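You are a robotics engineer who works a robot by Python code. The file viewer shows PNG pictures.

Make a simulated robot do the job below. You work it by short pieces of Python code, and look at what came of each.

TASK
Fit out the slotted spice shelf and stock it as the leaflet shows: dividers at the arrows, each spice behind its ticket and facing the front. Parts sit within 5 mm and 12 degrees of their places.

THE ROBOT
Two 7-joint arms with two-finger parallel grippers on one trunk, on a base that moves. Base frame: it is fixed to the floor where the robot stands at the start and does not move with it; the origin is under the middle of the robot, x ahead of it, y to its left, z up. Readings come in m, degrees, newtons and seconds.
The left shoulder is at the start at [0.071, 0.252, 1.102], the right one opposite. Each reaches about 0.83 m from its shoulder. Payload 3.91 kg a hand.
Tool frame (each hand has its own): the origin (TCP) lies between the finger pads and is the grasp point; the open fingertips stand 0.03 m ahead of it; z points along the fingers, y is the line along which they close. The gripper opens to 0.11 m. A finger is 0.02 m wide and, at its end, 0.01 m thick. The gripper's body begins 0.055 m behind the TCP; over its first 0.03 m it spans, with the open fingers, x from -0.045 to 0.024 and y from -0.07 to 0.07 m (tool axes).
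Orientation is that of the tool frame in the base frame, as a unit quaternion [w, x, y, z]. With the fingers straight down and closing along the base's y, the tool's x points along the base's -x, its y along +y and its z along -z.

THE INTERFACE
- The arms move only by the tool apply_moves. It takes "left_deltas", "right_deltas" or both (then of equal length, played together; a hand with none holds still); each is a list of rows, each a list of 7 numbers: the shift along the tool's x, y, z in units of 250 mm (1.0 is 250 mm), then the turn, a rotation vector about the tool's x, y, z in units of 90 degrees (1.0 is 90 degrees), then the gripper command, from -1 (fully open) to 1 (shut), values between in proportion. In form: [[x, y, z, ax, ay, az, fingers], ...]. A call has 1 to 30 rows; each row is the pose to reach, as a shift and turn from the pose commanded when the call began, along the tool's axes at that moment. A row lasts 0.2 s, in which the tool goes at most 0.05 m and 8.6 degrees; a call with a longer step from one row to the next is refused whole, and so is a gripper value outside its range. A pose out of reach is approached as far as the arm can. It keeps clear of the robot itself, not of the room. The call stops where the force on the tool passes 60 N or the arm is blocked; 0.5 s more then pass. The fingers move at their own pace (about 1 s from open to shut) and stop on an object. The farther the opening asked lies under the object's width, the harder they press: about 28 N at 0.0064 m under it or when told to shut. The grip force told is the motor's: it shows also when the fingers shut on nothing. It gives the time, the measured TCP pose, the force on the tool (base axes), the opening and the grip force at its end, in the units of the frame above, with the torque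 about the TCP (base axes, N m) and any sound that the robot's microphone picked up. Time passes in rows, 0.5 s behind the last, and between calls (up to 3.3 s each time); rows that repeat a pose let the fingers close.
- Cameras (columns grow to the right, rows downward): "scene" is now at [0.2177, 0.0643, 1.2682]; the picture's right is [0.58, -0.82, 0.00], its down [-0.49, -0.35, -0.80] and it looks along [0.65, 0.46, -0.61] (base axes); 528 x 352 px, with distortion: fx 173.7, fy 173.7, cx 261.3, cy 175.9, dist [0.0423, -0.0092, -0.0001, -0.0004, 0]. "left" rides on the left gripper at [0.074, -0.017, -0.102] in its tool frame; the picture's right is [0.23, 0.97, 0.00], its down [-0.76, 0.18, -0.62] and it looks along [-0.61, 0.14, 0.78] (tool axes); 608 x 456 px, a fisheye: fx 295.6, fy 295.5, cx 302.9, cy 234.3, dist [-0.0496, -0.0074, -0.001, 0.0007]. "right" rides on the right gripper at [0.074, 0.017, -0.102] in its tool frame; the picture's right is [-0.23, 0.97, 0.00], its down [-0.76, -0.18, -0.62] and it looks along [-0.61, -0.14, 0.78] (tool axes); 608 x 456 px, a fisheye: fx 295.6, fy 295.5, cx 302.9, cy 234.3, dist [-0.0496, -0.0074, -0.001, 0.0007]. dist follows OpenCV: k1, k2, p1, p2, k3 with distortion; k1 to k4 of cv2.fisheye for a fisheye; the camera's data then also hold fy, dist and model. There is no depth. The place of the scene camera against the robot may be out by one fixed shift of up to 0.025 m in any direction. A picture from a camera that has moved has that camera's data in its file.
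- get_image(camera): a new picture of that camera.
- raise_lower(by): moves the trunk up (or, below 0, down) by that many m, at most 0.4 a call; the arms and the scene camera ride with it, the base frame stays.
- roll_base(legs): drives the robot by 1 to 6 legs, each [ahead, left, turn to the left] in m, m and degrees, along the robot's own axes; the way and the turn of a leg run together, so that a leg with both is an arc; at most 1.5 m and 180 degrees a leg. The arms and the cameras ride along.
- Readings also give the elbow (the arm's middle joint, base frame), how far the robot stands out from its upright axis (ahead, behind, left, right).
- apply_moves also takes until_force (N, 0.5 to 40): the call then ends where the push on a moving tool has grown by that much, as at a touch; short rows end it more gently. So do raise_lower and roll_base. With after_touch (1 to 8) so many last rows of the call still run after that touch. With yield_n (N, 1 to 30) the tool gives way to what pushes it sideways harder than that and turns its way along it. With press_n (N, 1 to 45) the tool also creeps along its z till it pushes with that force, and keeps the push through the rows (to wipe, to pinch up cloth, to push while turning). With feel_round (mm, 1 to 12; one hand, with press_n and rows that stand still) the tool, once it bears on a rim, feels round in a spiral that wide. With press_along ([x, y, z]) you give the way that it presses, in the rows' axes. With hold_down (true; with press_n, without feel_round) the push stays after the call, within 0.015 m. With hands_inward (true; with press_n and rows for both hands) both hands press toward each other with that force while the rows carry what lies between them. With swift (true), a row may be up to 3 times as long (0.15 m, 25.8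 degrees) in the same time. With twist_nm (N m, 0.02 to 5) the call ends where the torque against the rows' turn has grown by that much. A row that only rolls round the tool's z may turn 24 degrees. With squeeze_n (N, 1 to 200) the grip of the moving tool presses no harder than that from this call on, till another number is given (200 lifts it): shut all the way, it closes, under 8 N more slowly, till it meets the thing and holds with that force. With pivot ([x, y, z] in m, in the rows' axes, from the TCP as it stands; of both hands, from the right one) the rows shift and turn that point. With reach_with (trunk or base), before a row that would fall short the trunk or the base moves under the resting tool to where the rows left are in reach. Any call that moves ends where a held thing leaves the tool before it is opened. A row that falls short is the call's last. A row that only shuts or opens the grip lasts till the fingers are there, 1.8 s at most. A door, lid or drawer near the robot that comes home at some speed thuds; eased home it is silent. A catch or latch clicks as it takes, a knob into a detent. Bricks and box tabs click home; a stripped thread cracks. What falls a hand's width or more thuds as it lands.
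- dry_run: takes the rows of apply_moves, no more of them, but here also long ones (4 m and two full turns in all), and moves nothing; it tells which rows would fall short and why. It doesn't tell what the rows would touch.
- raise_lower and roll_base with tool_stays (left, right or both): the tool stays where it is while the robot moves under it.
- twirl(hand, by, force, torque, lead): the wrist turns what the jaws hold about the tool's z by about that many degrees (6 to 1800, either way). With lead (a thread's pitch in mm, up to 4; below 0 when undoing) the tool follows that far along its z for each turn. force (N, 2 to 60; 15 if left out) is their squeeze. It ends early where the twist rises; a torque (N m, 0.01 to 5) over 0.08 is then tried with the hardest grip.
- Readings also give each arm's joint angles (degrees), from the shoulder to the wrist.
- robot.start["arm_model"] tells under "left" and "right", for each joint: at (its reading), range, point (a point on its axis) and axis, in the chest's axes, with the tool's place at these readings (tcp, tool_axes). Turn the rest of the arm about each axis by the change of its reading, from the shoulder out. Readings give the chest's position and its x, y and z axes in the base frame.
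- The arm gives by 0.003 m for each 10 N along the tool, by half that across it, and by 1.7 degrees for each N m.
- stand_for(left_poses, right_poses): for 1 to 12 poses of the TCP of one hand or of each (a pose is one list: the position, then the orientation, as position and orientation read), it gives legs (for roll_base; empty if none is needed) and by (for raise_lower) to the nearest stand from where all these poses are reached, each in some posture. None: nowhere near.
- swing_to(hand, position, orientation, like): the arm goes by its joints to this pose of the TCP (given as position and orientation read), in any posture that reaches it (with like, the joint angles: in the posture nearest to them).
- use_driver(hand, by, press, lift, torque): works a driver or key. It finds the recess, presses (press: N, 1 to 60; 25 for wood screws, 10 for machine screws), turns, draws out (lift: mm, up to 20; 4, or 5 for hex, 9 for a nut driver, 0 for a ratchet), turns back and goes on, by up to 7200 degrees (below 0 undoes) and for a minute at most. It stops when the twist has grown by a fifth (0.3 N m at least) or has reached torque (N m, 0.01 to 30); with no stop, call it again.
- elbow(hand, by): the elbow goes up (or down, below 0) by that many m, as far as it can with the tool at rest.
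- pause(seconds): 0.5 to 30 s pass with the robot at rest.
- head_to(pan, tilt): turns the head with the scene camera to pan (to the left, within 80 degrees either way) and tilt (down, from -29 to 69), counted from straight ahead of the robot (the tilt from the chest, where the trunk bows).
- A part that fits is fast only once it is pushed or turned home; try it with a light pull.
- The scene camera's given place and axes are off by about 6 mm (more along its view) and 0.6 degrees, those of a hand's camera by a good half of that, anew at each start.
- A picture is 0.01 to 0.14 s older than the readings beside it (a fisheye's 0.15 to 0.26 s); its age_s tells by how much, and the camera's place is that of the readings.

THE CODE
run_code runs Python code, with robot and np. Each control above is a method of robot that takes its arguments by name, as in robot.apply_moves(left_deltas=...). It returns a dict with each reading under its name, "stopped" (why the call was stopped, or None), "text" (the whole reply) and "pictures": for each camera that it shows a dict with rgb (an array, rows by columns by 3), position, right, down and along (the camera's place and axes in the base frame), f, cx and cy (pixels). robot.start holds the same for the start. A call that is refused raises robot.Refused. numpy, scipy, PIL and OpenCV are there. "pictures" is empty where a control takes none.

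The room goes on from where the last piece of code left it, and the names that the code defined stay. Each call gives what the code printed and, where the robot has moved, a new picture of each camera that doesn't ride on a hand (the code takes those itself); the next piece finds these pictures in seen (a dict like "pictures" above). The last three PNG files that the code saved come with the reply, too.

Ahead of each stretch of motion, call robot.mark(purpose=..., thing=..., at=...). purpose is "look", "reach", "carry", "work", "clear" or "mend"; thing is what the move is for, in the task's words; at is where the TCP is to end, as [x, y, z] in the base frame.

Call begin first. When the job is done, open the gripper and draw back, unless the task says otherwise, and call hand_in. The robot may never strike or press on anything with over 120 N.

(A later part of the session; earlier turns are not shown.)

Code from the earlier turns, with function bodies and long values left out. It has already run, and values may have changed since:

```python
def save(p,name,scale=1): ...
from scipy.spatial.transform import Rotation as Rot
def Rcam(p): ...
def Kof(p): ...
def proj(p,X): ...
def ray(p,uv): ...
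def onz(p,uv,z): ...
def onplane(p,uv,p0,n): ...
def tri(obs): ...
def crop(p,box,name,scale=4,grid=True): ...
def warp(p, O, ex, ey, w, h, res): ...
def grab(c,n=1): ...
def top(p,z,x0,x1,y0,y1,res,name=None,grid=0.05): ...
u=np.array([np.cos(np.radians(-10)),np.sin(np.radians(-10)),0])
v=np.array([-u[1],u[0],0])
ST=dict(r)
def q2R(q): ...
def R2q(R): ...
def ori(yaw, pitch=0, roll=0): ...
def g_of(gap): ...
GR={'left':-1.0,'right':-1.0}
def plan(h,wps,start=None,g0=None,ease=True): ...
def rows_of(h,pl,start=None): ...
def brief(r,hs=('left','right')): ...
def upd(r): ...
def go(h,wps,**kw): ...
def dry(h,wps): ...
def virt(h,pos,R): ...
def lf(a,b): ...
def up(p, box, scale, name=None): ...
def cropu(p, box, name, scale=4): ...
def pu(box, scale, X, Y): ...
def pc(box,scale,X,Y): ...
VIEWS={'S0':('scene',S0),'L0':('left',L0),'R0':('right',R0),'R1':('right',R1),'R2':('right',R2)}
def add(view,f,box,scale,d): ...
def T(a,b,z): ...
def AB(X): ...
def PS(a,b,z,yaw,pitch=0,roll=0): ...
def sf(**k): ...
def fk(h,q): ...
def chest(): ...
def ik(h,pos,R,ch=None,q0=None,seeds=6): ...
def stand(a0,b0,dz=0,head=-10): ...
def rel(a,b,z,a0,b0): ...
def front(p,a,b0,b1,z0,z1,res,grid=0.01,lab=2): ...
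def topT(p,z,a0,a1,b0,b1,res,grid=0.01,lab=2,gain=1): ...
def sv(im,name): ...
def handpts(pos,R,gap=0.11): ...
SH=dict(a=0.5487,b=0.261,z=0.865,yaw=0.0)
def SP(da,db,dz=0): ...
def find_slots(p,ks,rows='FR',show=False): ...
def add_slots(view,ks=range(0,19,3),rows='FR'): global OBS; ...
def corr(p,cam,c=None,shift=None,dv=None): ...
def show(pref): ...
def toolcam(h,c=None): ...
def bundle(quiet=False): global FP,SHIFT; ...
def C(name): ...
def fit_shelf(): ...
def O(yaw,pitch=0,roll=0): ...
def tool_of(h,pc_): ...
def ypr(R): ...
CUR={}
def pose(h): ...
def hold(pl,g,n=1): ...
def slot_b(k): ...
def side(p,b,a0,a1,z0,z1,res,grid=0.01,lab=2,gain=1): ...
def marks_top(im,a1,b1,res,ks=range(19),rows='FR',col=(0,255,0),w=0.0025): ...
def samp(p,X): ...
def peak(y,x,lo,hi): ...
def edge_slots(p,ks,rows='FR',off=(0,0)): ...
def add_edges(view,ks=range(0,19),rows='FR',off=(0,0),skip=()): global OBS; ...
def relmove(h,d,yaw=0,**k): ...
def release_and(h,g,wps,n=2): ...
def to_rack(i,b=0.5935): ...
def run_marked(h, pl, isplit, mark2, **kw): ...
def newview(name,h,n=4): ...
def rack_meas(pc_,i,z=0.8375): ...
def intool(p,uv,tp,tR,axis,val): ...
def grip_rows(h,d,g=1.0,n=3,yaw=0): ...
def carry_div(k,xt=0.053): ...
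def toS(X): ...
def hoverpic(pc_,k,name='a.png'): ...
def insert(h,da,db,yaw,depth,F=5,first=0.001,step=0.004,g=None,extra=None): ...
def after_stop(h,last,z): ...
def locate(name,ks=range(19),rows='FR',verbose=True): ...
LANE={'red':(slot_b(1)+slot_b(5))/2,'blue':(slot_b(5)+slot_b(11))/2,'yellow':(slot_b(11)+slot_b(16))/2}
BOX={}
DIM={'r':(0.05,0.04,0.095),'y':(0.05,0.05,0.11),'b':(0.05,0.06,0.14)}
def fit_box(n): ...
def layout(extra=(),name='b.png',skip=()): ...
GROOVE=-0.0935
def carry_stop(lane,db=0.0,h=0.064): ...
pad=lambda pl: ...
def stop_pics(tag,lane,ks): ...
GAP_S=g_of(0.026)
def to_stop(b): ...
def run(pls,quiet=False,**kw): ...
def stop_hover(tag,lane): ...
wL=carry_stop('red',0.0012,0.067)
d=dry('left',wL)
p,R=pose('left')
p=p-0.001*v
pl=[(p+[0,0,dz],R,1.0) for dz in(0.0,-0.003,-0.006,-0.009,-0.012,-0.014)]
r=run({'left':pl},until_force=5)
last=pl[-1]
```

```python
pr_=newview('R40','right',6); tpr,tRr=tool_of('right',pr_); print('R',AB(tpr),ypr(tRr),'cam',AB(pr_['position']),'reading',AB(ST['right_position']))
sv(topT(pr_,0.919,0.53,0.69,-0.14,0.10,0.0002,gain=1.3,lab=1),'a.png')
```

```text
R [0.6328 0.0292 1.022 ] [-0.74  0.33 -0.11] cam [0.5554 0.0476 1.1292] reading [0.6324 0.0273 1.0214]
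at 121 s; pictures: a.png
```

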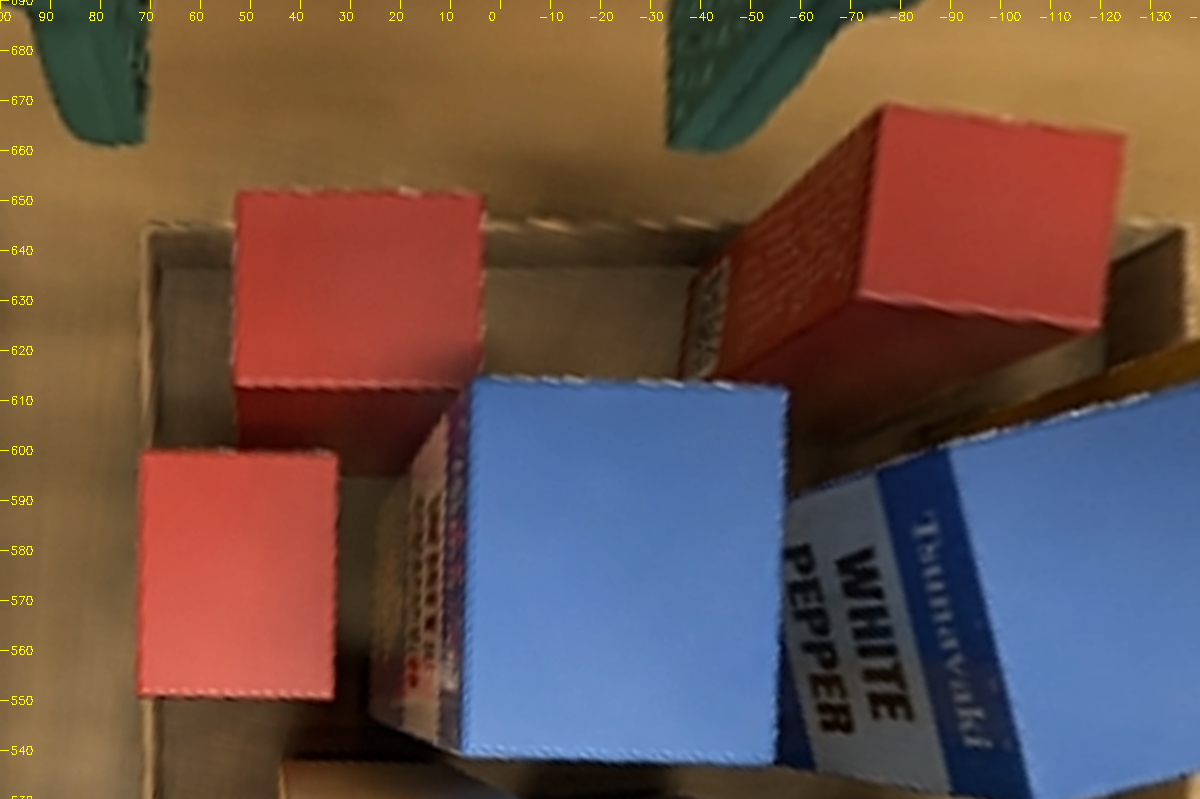

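```python
after_stop('left',last,0.9185); CUR['right']=(tpr,tRr)
p,R=pose('left')
wL=[dict(p=p+[0,0,0.075],v=0.035,blend=0.035),dict(p=T(0.60,0.56,1.10),blend=0.05),dict(p=T(0.679,0.602,1.095),R=O(90),g=g_of(0.036),v=0.035)]
plL=release_and('left',GAP_S,wL)
pg=T(0.6322,0.028,0.934)
plR=plan('right',[dict(p=pg,R=O(-0.4),v=0.025)])
print([np.round(AB(q[0]),3).tolist() for q in plL[-6:]])
d=robot.dry_run(left_deltas=rows_of('left',plL)); print(d['text'])
if 'every' in d['text']:
    robot.mark(purpose='clear',thing='front stop for the star anise lane',at=(p+[0,0,0.07]).tolist())
    run({'left':plL[:2]},quiet=True); plL=plL[2:]
    robot.mark(purpose='reach',thing='first star anise box',at=pg.tolist())
    plR=[(pose('right')[0],pose('right')[1],GR['right'])]*(len(plL)-len(plR))+plR
    r=run({'left':plL,'right':plR})
    pr_=newview('R41','right',4); tpr,tRr=tool_of('right',pr_); print('R',AB(tpr),ypr(tRr),'cam',AB(pr_['position']))
    sv(topT(pr_,0.919,0.56,0.69,-0.04,0.10,0.0002,gain=1.3,lab=1),'a.png')
    ps_=newview('S41','scene',8); crop(VIEWS['S41'][1],(250,200,410,352),'c.png',6)
```

```text
[[0.556, 0.493, 1.068], [0.579, 0.527, 1.084], [0.605, 0.557, 1.095], [0.635, 0.578, 1.098], [0.665, 0.595, 1.096], [0.679, 0.602, 1.095]]
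every row is in reach
t=124.6 stopped=None {}
  left abz [0.6802 0.5992 1.0942] ypr [90.02 -0.1  -0.24] | aim [0.679 0.602 1.095] F [0.3 0.1 0.1] T [-0.02  0.04 -0.02] gap 0.0361 grip 0.0 J [143  43 -99  66 -77 104 -67]
  right abz [0.6312 0.0279 0.9337] ypr [-0.33 -0.1   0.12] | aim [0.6322 0.028  0.934 ] F [0.2 0.2 0.5] T [0.01 0.   0.03] gap 0.0661 grip 0.0 J [ 118   38  -85   94  -91   94 -125]
R [0.6317 0.0282 0.9339] [-0.26 -0.09  0.09] cam [0.5533 0.0455 1.0406]
at 125 s; pictures: scene, a.png, c.png
```

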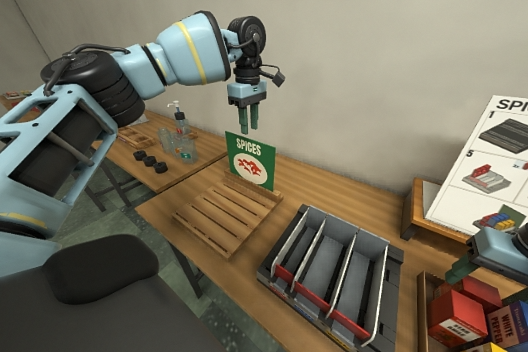

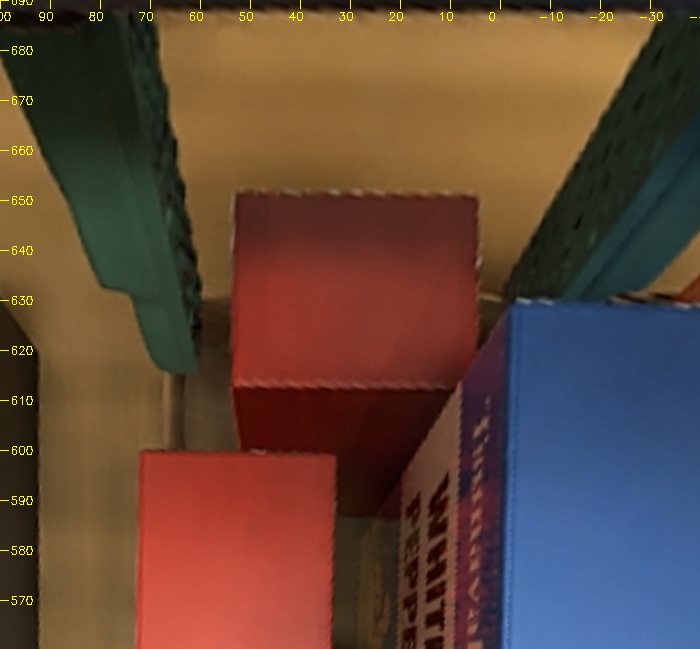

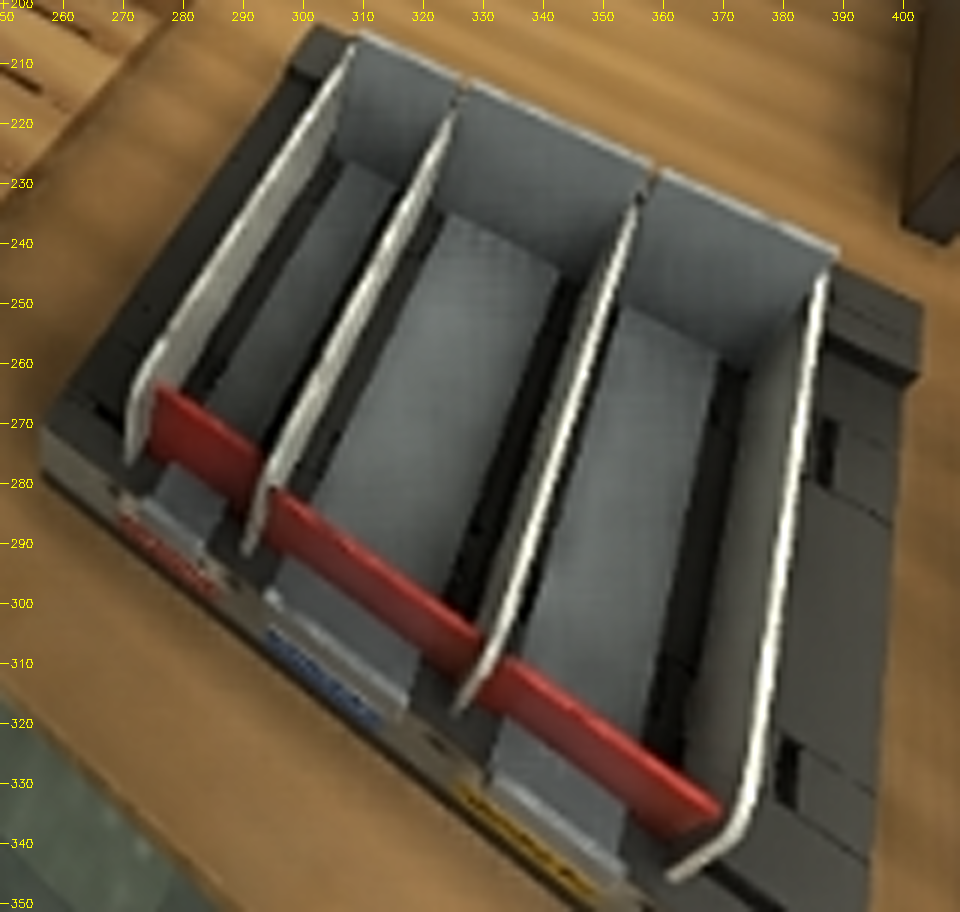

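```python
r=run({'right':grip_rows('right',(0.0004,0.0004,0),n=5)},squeeze_n=16)
POS={1:-0.0647,2:-0.0126,3:0.0395}
def boxpts(n,p0,R0_,c=None):
    d,w,h=DIM[n[0]]; B_=BOX[n]; X=np.array([T(a,b,z) for a,b in B_['corners'] for z in(B_['top']-h,B_['top'])]); return R0_.inv().apply(X-p0)
p,R=pose('right'); HB=0.934-0.824
hov=SP(POS[3]-0.006,LANE['red'],0.055+0.007+HB)
wR=[dict(p=p+[0,0,0.15],v=0.04,blend=0.04),dict(p=hov-0.012*u+[0,0,0.04],R=O(-90.1),blend=0.02),dict(p=hov,v=0.025)]
pl=plan('right',wR); loc=boxpts('rB',p,R)
for q in pl: X=AB(q[0]+q[1].apply(loc)); print(np.round([X[:,0].min(),X[:,0].max(),X[:,1].min(),X[:,1].max(),X[:,2].min()],3))
d=dry('right',wR)
```

```text
t=126.6 stopped=None {}
  right abz [0.6318 0.0265 0.9332] ypr [-0.33 -0.09  0.24] | aim [0.6326 0.0284 0.934 ] F [-0.8 -0.5  0. ] T [0.04 0.02 0.01] gap 0.0485 grip 16.3 J [ 118   38  -85   93  -91   94 -125]
[0.612 0.653 0.003 0.054 0.845]
[0.612 0.653 0.003 0.054 0.884]
[0.612 0.653 0.003 0.054 0.923]
[0.609 0.652 0.01  0.062 0.962]
[0.6   0.649 0.034 0.091 0.973]
[0.592 0.646 0.059 0.119 0.974]
[0.584 0.642 0.084 0.147 0.973]
[0.577 0.638 0.11  0.174 0.973]
[0.57  0.633 0.136 0.2   0.973]
[0.563 0.627 0.163 0.226 0.973]
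[0.558 0.621 0.191 0.252 0.973]
[0.553 0.615 0.219 0.276 0.973]
[0.548 0.607 0.248 0.3   0.973]
[0.544 0.599 0.277 0.324 0.972]
[0.542 0.593 0.307 0.347 0.967]
[0.548 0.599 0.312 0.352 0.943]
[0.552 0.602 0.312 0.352 0.932]
17 rows: every row is in reach
at 127 s; pictures: scene
```

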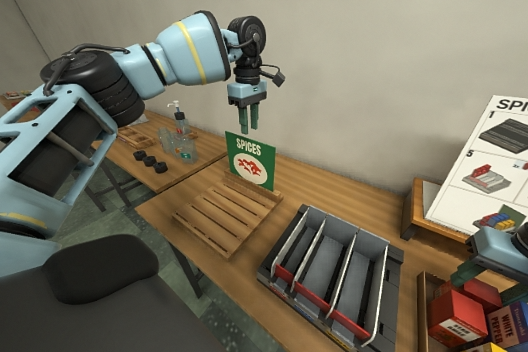

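```python
robot.mark(purpose='carry',thing='first star anise box',at=SP(POS[3],LANE['red'],0.002+HB).tolist())
r=go('right',wR)
def box_pics(tag,lane,a0=0.42,a1=0.66,res=0.00025,planes=(0.055,),raw=True):
    pr_=newview('R'+tag,'right',6); tpr,tRr=tool_of('right',pr_); print('R (picture frame)',AB(tpr),ypr(tRr),'cam',AB(pr_['position']))
    b0=AB(SP(0,LANE[lane]))[1]
    sv(np.hstack([topT(pr_,SH['z']+dz,a0,a1,b0-0.07,b0+0.07,res,gain=1.3,lab=2) for dz in planes]),'a.png')
    if raw: up(VIEWS['R'+tag][1],(80,130,530,456),2.4,'b.png')
    ps_=newview('S'+tag,'scene',8); print('scene cam',AB(ps_['position'])); sv(topT(ps_,SH['z']+0.055,0.40,0.70,0.14,0.40,0.00035,gain=1.3),'c.png')
    return tpr,tRr
tpr,tRr=box_pics('42','red',planes=(0.055,0.080))
```

```text
t=130.5 stopped=None {}
  right abz [0.5769 0.3312 1.0403] ypr [-89.82   0.1    0.24] | aim [0.5768 0.3317 1.0424] F [-0.2 -0.3 -0.2] T [ 0.02  0.   -0.01] gap 0.0485 grip 15.9 J [139  -7 -95  67 -69  91 -17]
R (picture frame) [0.5793 0.3292 1.0411] [-89.96  -0.04   0.28] cam [0.5959 0.4075 1.1479]
scene cam [0.283  0.2752 1.2773]
at 130 s; pictures: scene, a.png, b.png, c.png
```

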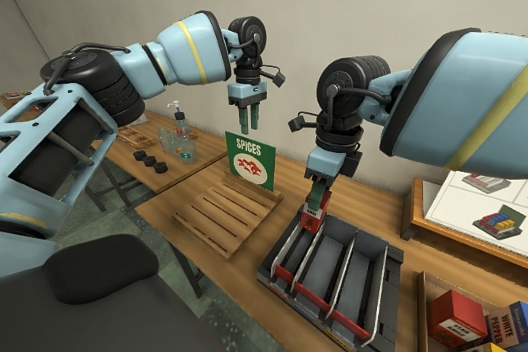

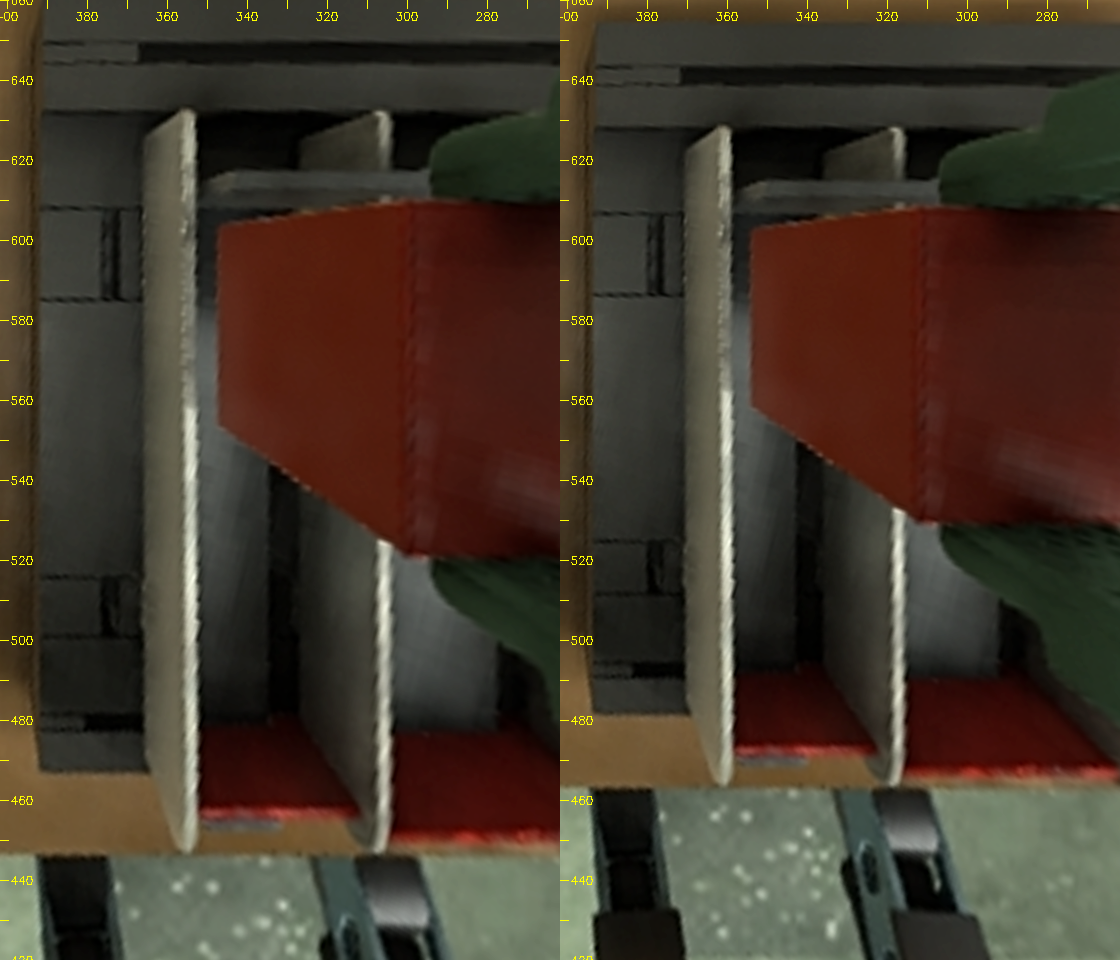

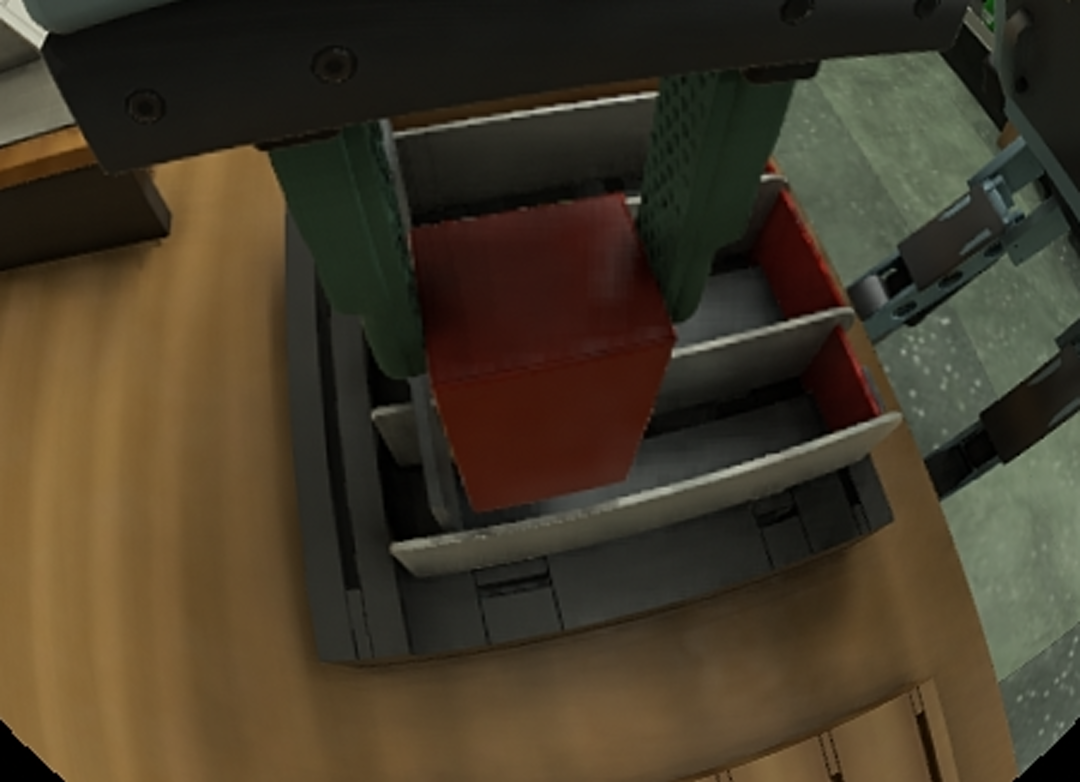

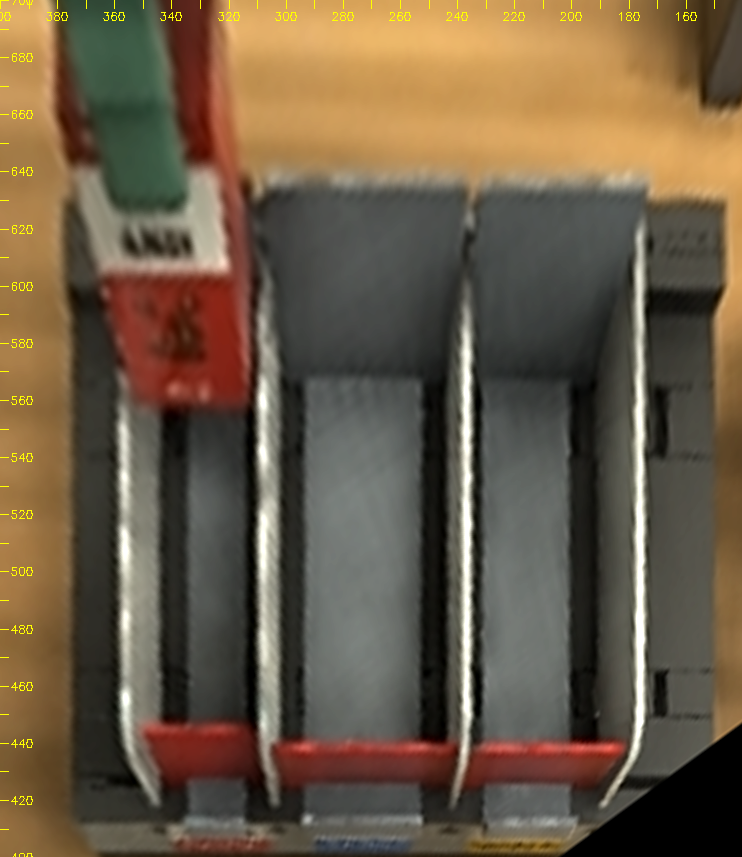

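```python
print(GR)
tp,tR=box_pics('rb3','red')
```

```text
{'left': np.float64(0.34545454545454546), 'right': np.float64(1.0)}
R (picture frame) [0.5793 0.3292 1.0411] [-89.96  -0.04   0.28] cam [0.5959 0.4075 1.1479]
scene cam [0.283  0.2752 1.2773]
at 130 s; pictures: a.png, b.png, c.png
```

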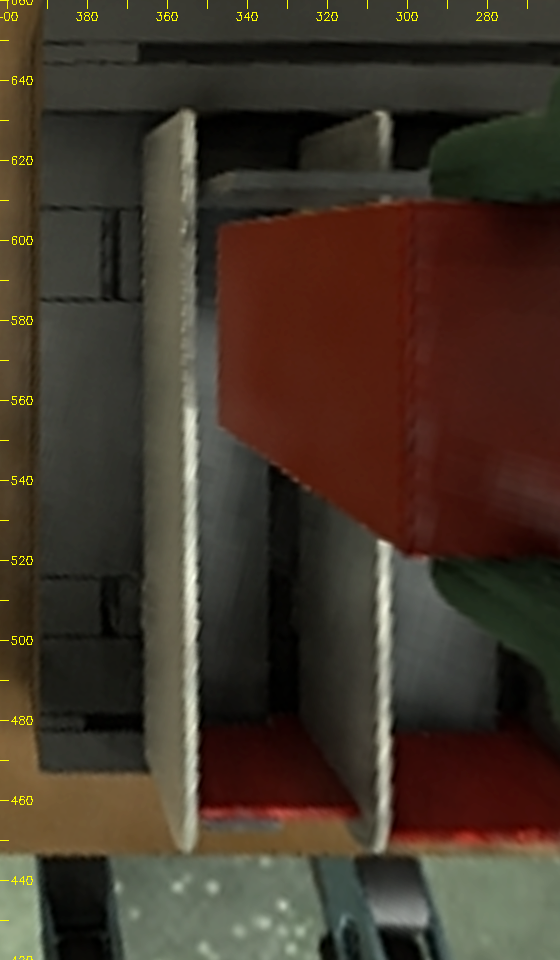

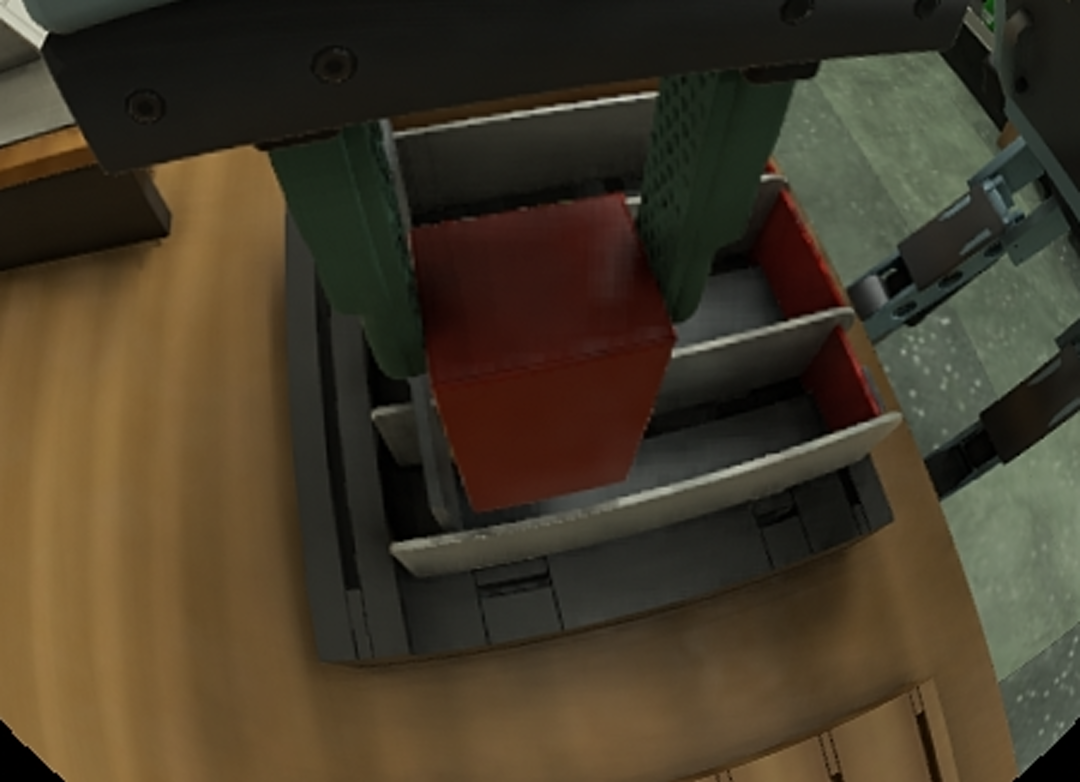

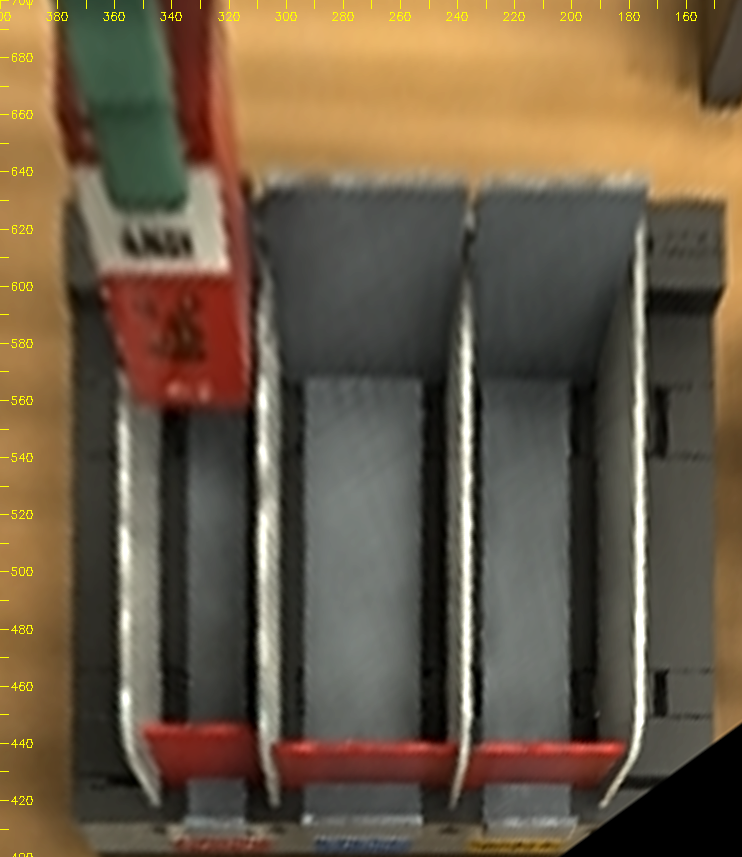

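```python
def lower(h,da,db,depth,F=4,yaw=0,ramp=(0.0,0.5),step=0.005):
    p,R=pose(h); n=int(np.ceil(depth/step)); pl=[]
    for i in range(1,n+1):
        t=i/n; s=np.clip((t-ramp[0])/(ramp[1]-ramp[0]),0,1)
        pl.append((p+T(da,db,0)*s+[0,0,-depth*t],Rot.from_euler('z',yaw*s,degrees=True)*R,GR[h]))
    z0=ST[h+'_position'][2]
    r=run({h:pl},until_force=F); print('went down by reading',round(z0-r[h+'_position'][2],4),'now',AB(np.array(r[h+'_position'])).round(4)); return r,pl[-1]
p,R=pose('right')
robot.mark(purpose='carry',thing='red STAR ANISE box',at=[float(x) for x in p+T(0.005,0.0004,-0.060)])
r,last=lower('right',0.005,0.0004,0.063,F=4,ramp=(0.0,0.6))
print(r['text'])
tp,tR=box_pics('rb3b','red')
```

```text
t=133.8 stopped=stopped in row 13 (right hand): the force on the tool changed by as much as was asked; the commanded pose now lies on the row's line, as far along as the tool got {'stopped in row 13 (right hand)': "the force on the tool changed by as much as was asked; the commanded pose now lies on the row's line, as far along as the tool got"}
  right abz [0.5831 0.3306 0.9828] ypr [-89.82  -0.06   0.25] | aim [0.5818 0.3321 0.9794] F [0.  0.9 0.1] T [-0.02 -0.02  0.02] gap 0.0485 grip 16.0 J [135  -7 -99  69 -72  85 -16]
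went down by reading 0.0575 now [0.5831 0.3306 0.9828]
t: 133.8
left_position: [0.774, 0.4718, 1.094]
left_orientation: [0.001, -0.644, 0.765, 0.0]
left_ft_force: [-0.3, -0.1, 0.0]
left_ft_torque: [0.01, 0.01, -0.01]
left_finger_gap: 0.0361
left_grasp_force: 0.0
left_joint angles: [143.6, 43.1, -100.3, 65.5, -76.6, 103.1, -67.4]
left_elbow: [0.5101, 0.6068, 1.2092]
right_position: [0.6316, 0.2243, 0.9828]
right_orientation: [0.002, 0.765, 0.644, 0.001]
right_ft_force: [0.2, 0.9, 0.1]
right_ft_torque: [-0.02, -0.02, 0.02]
right_finger_gap: 0.0485
right_grasp_force: 16.0
right_joint angles: [134.8, -6.8, -99.2, 69.2, -72.1, 85.4, -16.2]
right_elbow: [0.4707, -0.0353, 1.1837]
right joints allow a turn about the tool's z of: [140.0, -150.0]
trunk travel left (down, up): [-0.37, 0.145]
robot x, y, heading: [0.1201, 0.2138, -10.1]
stands out: [0.654, 0.301, 0.526, 0.313]
chest position: [0.1725, 0.2007, 1.1147]
chest axes: [[0.8577, -0.1536, -0.4907], [0.1763, 0.9843, 0.0], [0.483, -0.0865, 0.8713]]
head pan, tilt: [35.3, 37.2]
stopped in row 13 (right hand): the force on the tool changed by as much as was asked; the commanded pose now lies on the row's line, as far along as the tool got
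R (picture frame) [0.5845 0.3309 0.983 ] [-89.86  -0.07   0.38] cam [0.6008 0.4093 1.0898]
scene cam [0.2827 0.2751 1.2784]
at 134 s; pictures: scene, a.png, b.png, c.png
```

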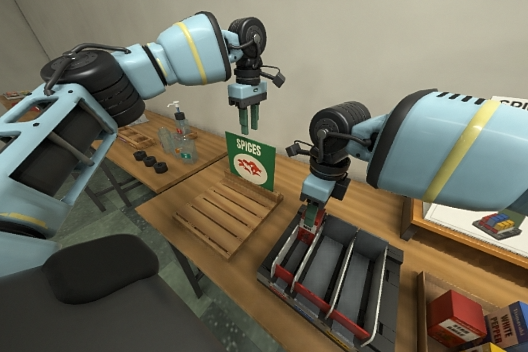

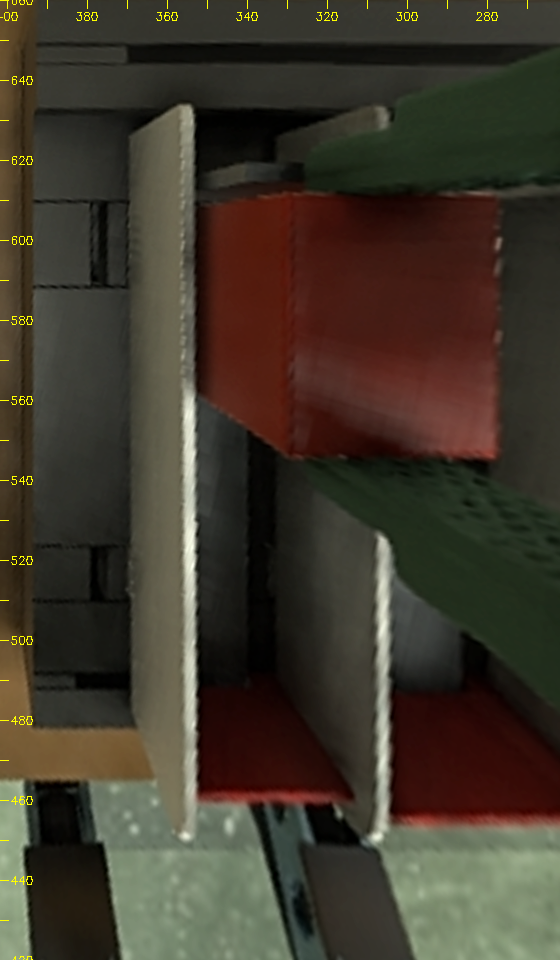

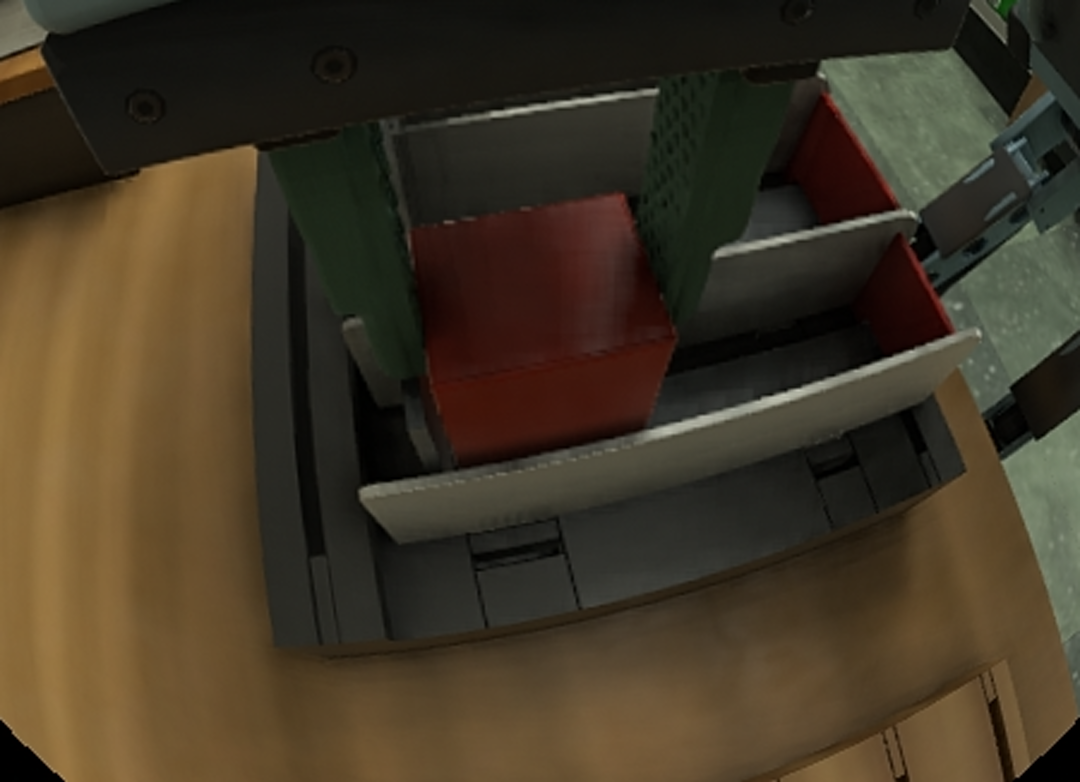

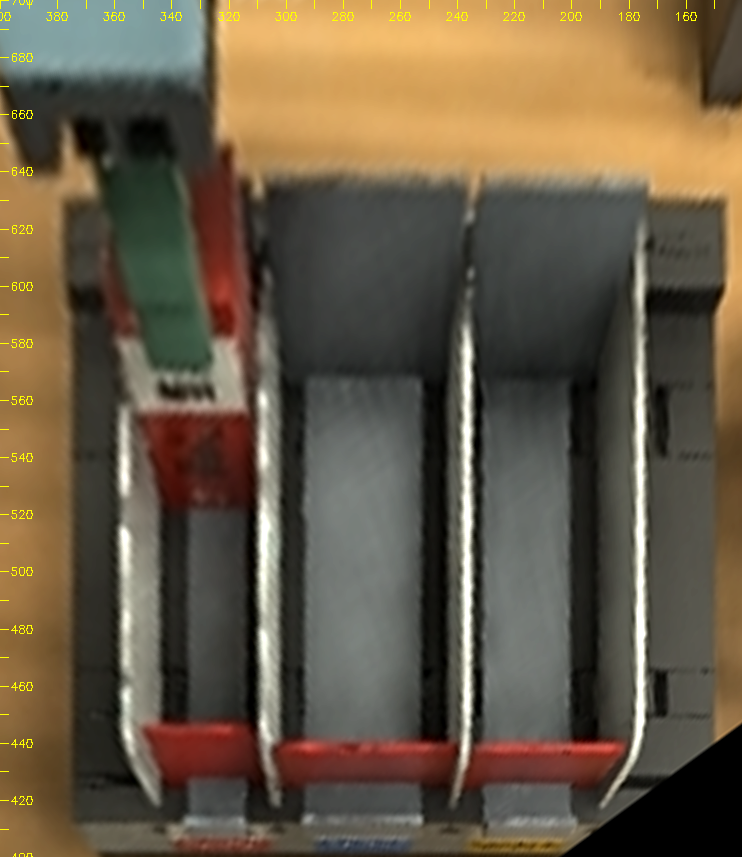

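```python
after_stop('right',last,0.9828)
p,R=pose('right')
g=g_of(0.064)
robot.mark(purpose='clear',thing='red STAR ANISE box',at=[float(x) for x in p+[0,0,0.03]])
tgt=T(0.5752,0.0545,0.975)
pl=release_and('right',g,[dict(p=p+[0,0,0.035],v=0.025,blend=0.015),dict(p=T(0.576,0.12,1.012),R=O(-90.5),blend=0.04),dict(p=tgt,v=0.035)],n=2)
print(len(pl)); print(np.array([AB(x[0]) for x in pl]).round(3))
run({'right':pl[:2]},quiet=True)
robot.mark(purpose='reach',thing='red STAR ANISE box',at=[float(x) for x in T(0.5752,0.0545,0.932)])
r=run({'right':pl[2:]})
pr=newview('RrA','right',6); tpr,tRr=tool_of('right',pr); print(AB(tpr),ypr(tRr),AB(pr['position']))
sv(topT(pr,0.919,0.49,0.66,-0.02,0.12,0.00025,gain=1.3),'a.png')
up(VIEWS['RrA'][1],(80,130,530,456),2.4,'b.png')
ps=newview('SrA','scene',8); sv(topT(ps,0.9674,0.42,0.68,0.14,0.40,0.00035,gain=1.3),'c.png')
```

```text
11
[[0.582 0.332 0.983]
 [0.582 0.332 0.983]
 [0.582 0.332 0.997]
 [0.581 0.315 1.017]
 [0.58  0.27  1.016]
 [0.579 0.225 1.015]
 [0.578 0.18  1.014]
 [0.576 0.136 1.011]
 [0.576 0.099 1.   ]
 [0.575 0.068 0.983]
 [0.575 0.054 0.975]]
t=136.9 stopped=None {}
  right abz [0.5754 0.0541 0.9747] ypr [-90.23  -0.06   0.25] | aim [0.5752 0.0545 0.975 ] F [ 0.7 -0.2  0.4] T [0.03 0.01 0.02] gap 0.0637 grip 0.1 J [ 137   39 -102  106  -77   85  -25]
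[0.5764 0.0524 0.9758] [-90.29  -0.09   0.37] [0.5933 0.1307 1.0826]
at 137 s; pictures: scene, a.png, b.png, c.png
```

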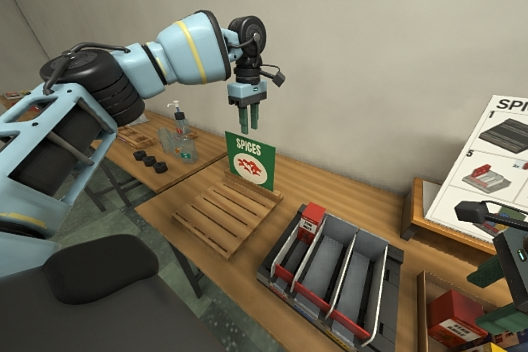

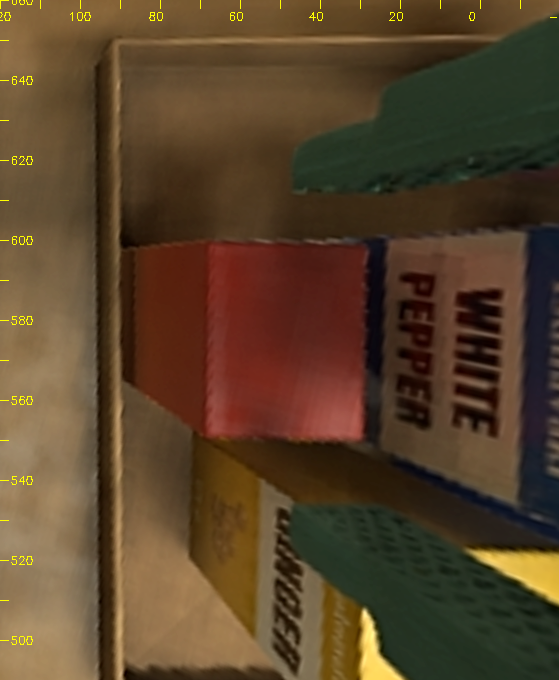

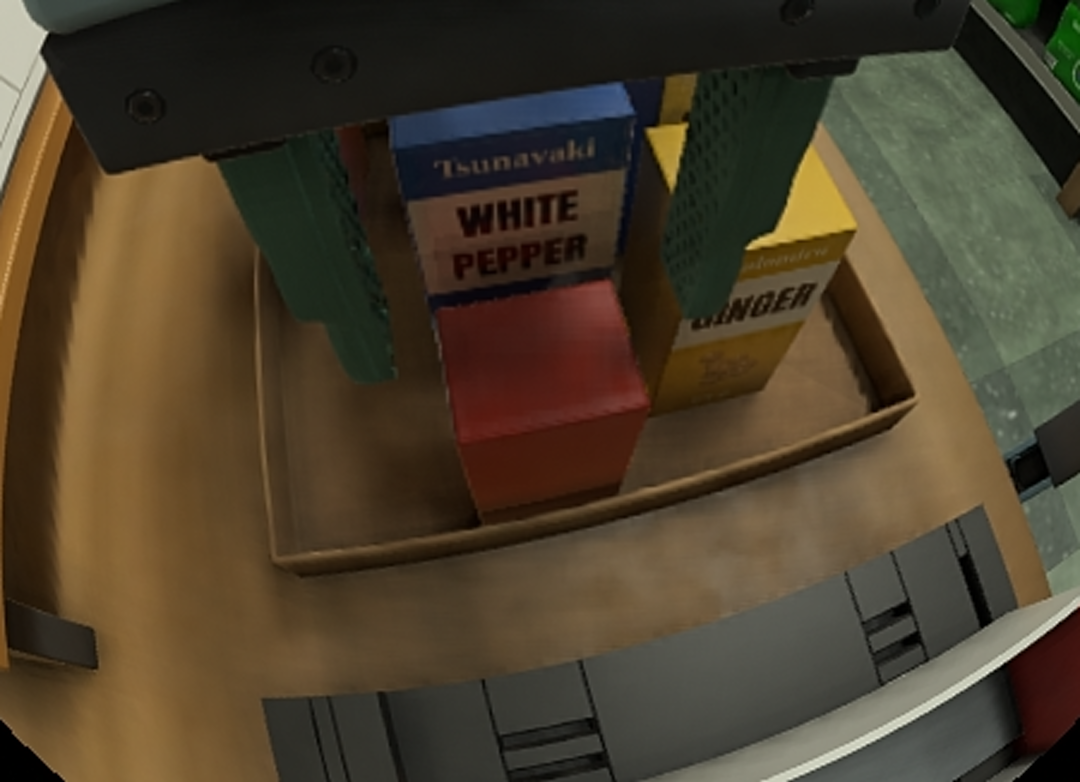

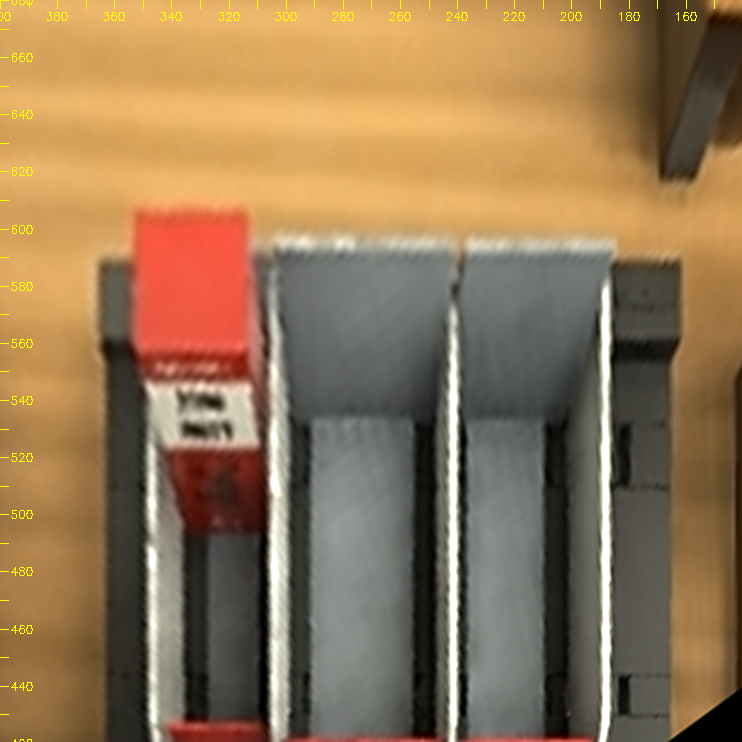

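```python
p,R=pose('right')
pg=p+T(-0.0014,-0.001,-0.043)
robot.mark(purpose='reach',thing='red STAR ANISE box',at=[float(x) for x in pg])
pl=plan('right',[dict(p=pg,R=O(-90.0),v=0.02)])
pl+= [(pg,O(-90.0),1.0)]*2
r=run({'right':pl},squeeze_n=16)
print(r['right_finger_gap'],r['right_grasp_force'])
```

```text
t=139.1 stopped=None {}
  right abz [0.5751 0.0519 0.9338] ypr [-90.14   0.06  -0.25] | aim [0.5738 0.0535 0.932 ] F [-0.6  1.8  7.7] T [-0.11  0.27 -0.04] gap 0.0488 grip 16.2 J [ 133   40 -104  107  -81   82  -25]
0.0488 16.2
at 139 s; pictures: scene
```

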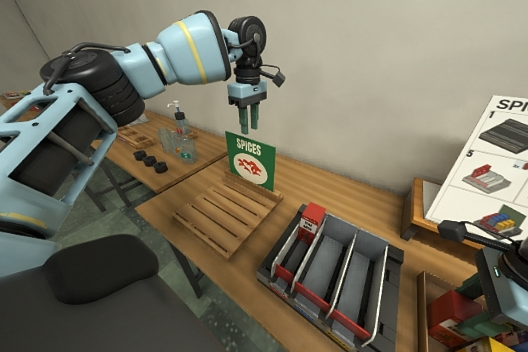

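```python
HB=0.109
p,R=pose('right')
tgt=SP(POS[1]+0.005,LANE['red']+0.0026,0.055+0.007+HB)
print(AB(tgt))
robot.mark(purpose='carry',thing='red STAR ANISE box',at=[float(x) for x in SP(POS[1],LANE['red']+0.0026,0.002+HB)])
wps=[dict(p=T(0.5738,0.0555,1.062),v=0.04,blend=0.035),dict(p=T(AB(tgt)[0],AB(tgt)[1],1.062),R=O(-90.1),blend=0.02),dict(p=tgt,v=0.02)]
pl=plan('right',wps); print(np.array([AB(x[0]) for x in pl]).round(3))
r=run({'right':pl})
tp,tR=box_pics('ra1','red')
```

```text
[0.4836 0.3345 1.0414]
[[0.574 0.054 0.953]
 [0.574 0.054 0.99 ]
 [0.574 0.055 1.028]
 [0.568 0.073 1.059]
 [0.555 0.112 1.062]
 [0.542 0.152 1.062]
 [0.53  0.192 1.062]
 [0.517 0.233 1.062]
 [0.504 0.273 1.062]
 [0.491 0.313 1.062]
 [0.484 0.334 1.05 ]
 [0.484 0.334 1.041]]
t=141.8 stopped=None {}
  right abz [0.4824 0.3346 1.0404] ypr [-90.07   0.26   0.22] | aim [0.4836 0.3345 1.0414] F [-0.4  0.5 -1.1] T [ 0.   -0.01  0.  ] gap 0.0488 grip 15.9 J [144  -4 -94  88 -65  86   0]
R (picture frame) [0.4841 0.3319 1.041 ] [-90.13   0.19   0.11] cam [0.5013 0.4097 1.1481]
scene cam [0.283  0.2749 1.2777]
at 142 s; pictures: scene, a.png, b.png, c.png
```

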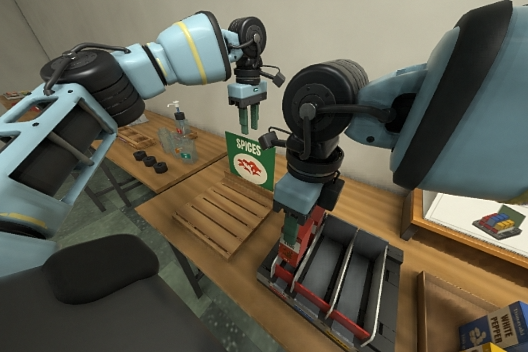

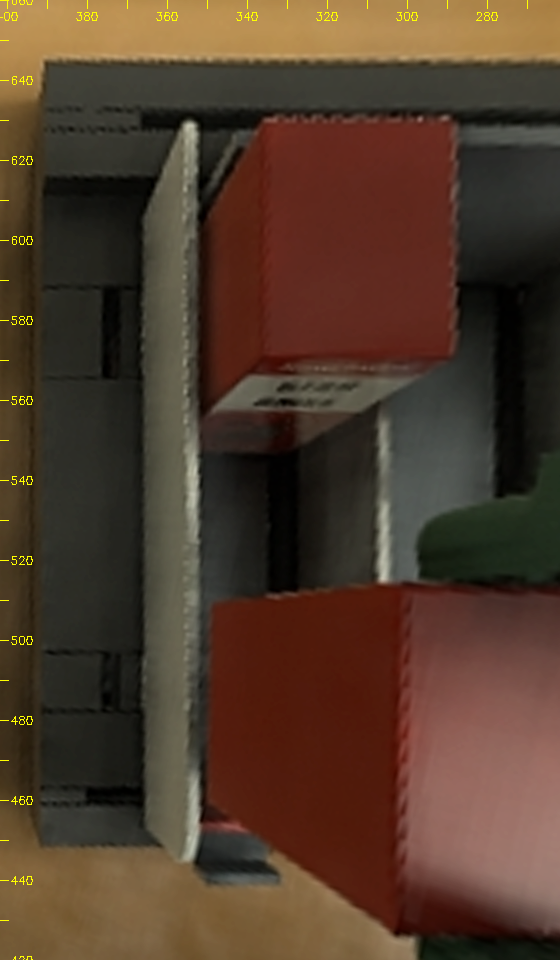

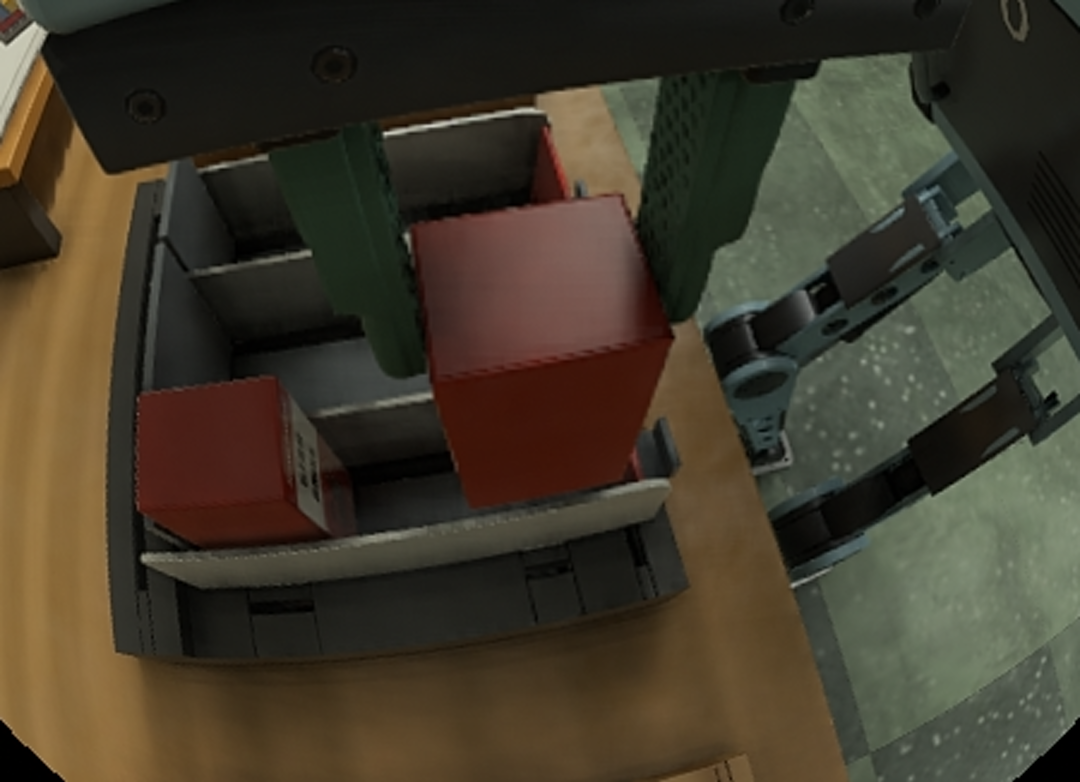

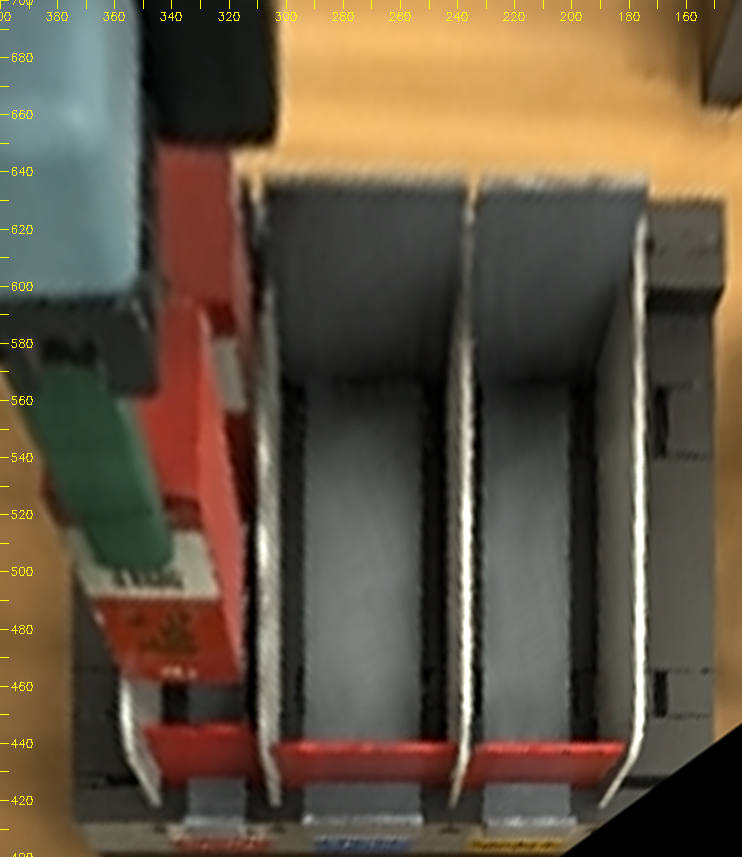

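```python
def lower2(h,d1,d2,depth,F=4,yaw=0,r1=(0.0,0.1),r2=(0.4,0.9),step=0.005):
    p,R=pose(h); n=int(np.ceil(depth/step)); pl=[]
    for i in range(1,n+1):
        t=i/n; s=np.clip((t-r1[0])/(r1[1]-r1[0]),0,1); s2=np.clip((t-r2[0])/(r2[1]-r2[0]),0,1)
        pl.append((p+T(*d1,0)*s+T(*d2,0)*s2+[0,0,-depth*t],Rot.from_euler('z',yaw*s,degrees=True)*R,GR[h]))
    z0=ST[h+'_position'][2]
    r=run({h:pl},until_force=F); print('went down by reading',round(z0-r[h+'_position'][2],4),'now',AB(np.array(r[h+'_position'])).round(4)); return r,pl[-1]
r,last=lower2('right',(0,-0.0005),(-0.007,0),0.063,F=4,r2=(0.35,0.85))
tp,tR=box_pics('ra1b','red')
```

```text
t=145.1 stopped=stopped in row 13 (right hand): the force on the tool changed by as much as was asked; the commanded pose now lies on the row's line, as far along as the tool got {'stopped in row 13 (right hand)': "the force on the tool changed by as much as was asked; the commanded pose now lies on the row's line, as far along as the tool got"}
  right abz [0.4761 0.3335 0.9821] ypr [-90.07   0.25   0.06] | aim [0.4766 0.334  0.9784] F [-0.1 -0.5  0.7] T [-0.03  0.01 -0.01] gap 0.0488 grip 15.4 J [140  -4 -99  92 -70  79   3]
went down by reading 0.0583 now [0.4761 0.3335 0.9821]
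R (picture frame) [0.4786 0.3323 0.984 ] [-90.08   0.2    0.19] cam [0.4955 0.4101 1.0911]
scene cam [0.2826 0.2752 1.2787]
at 145 s; pictures: scene, a.png, b.png, c.png
```

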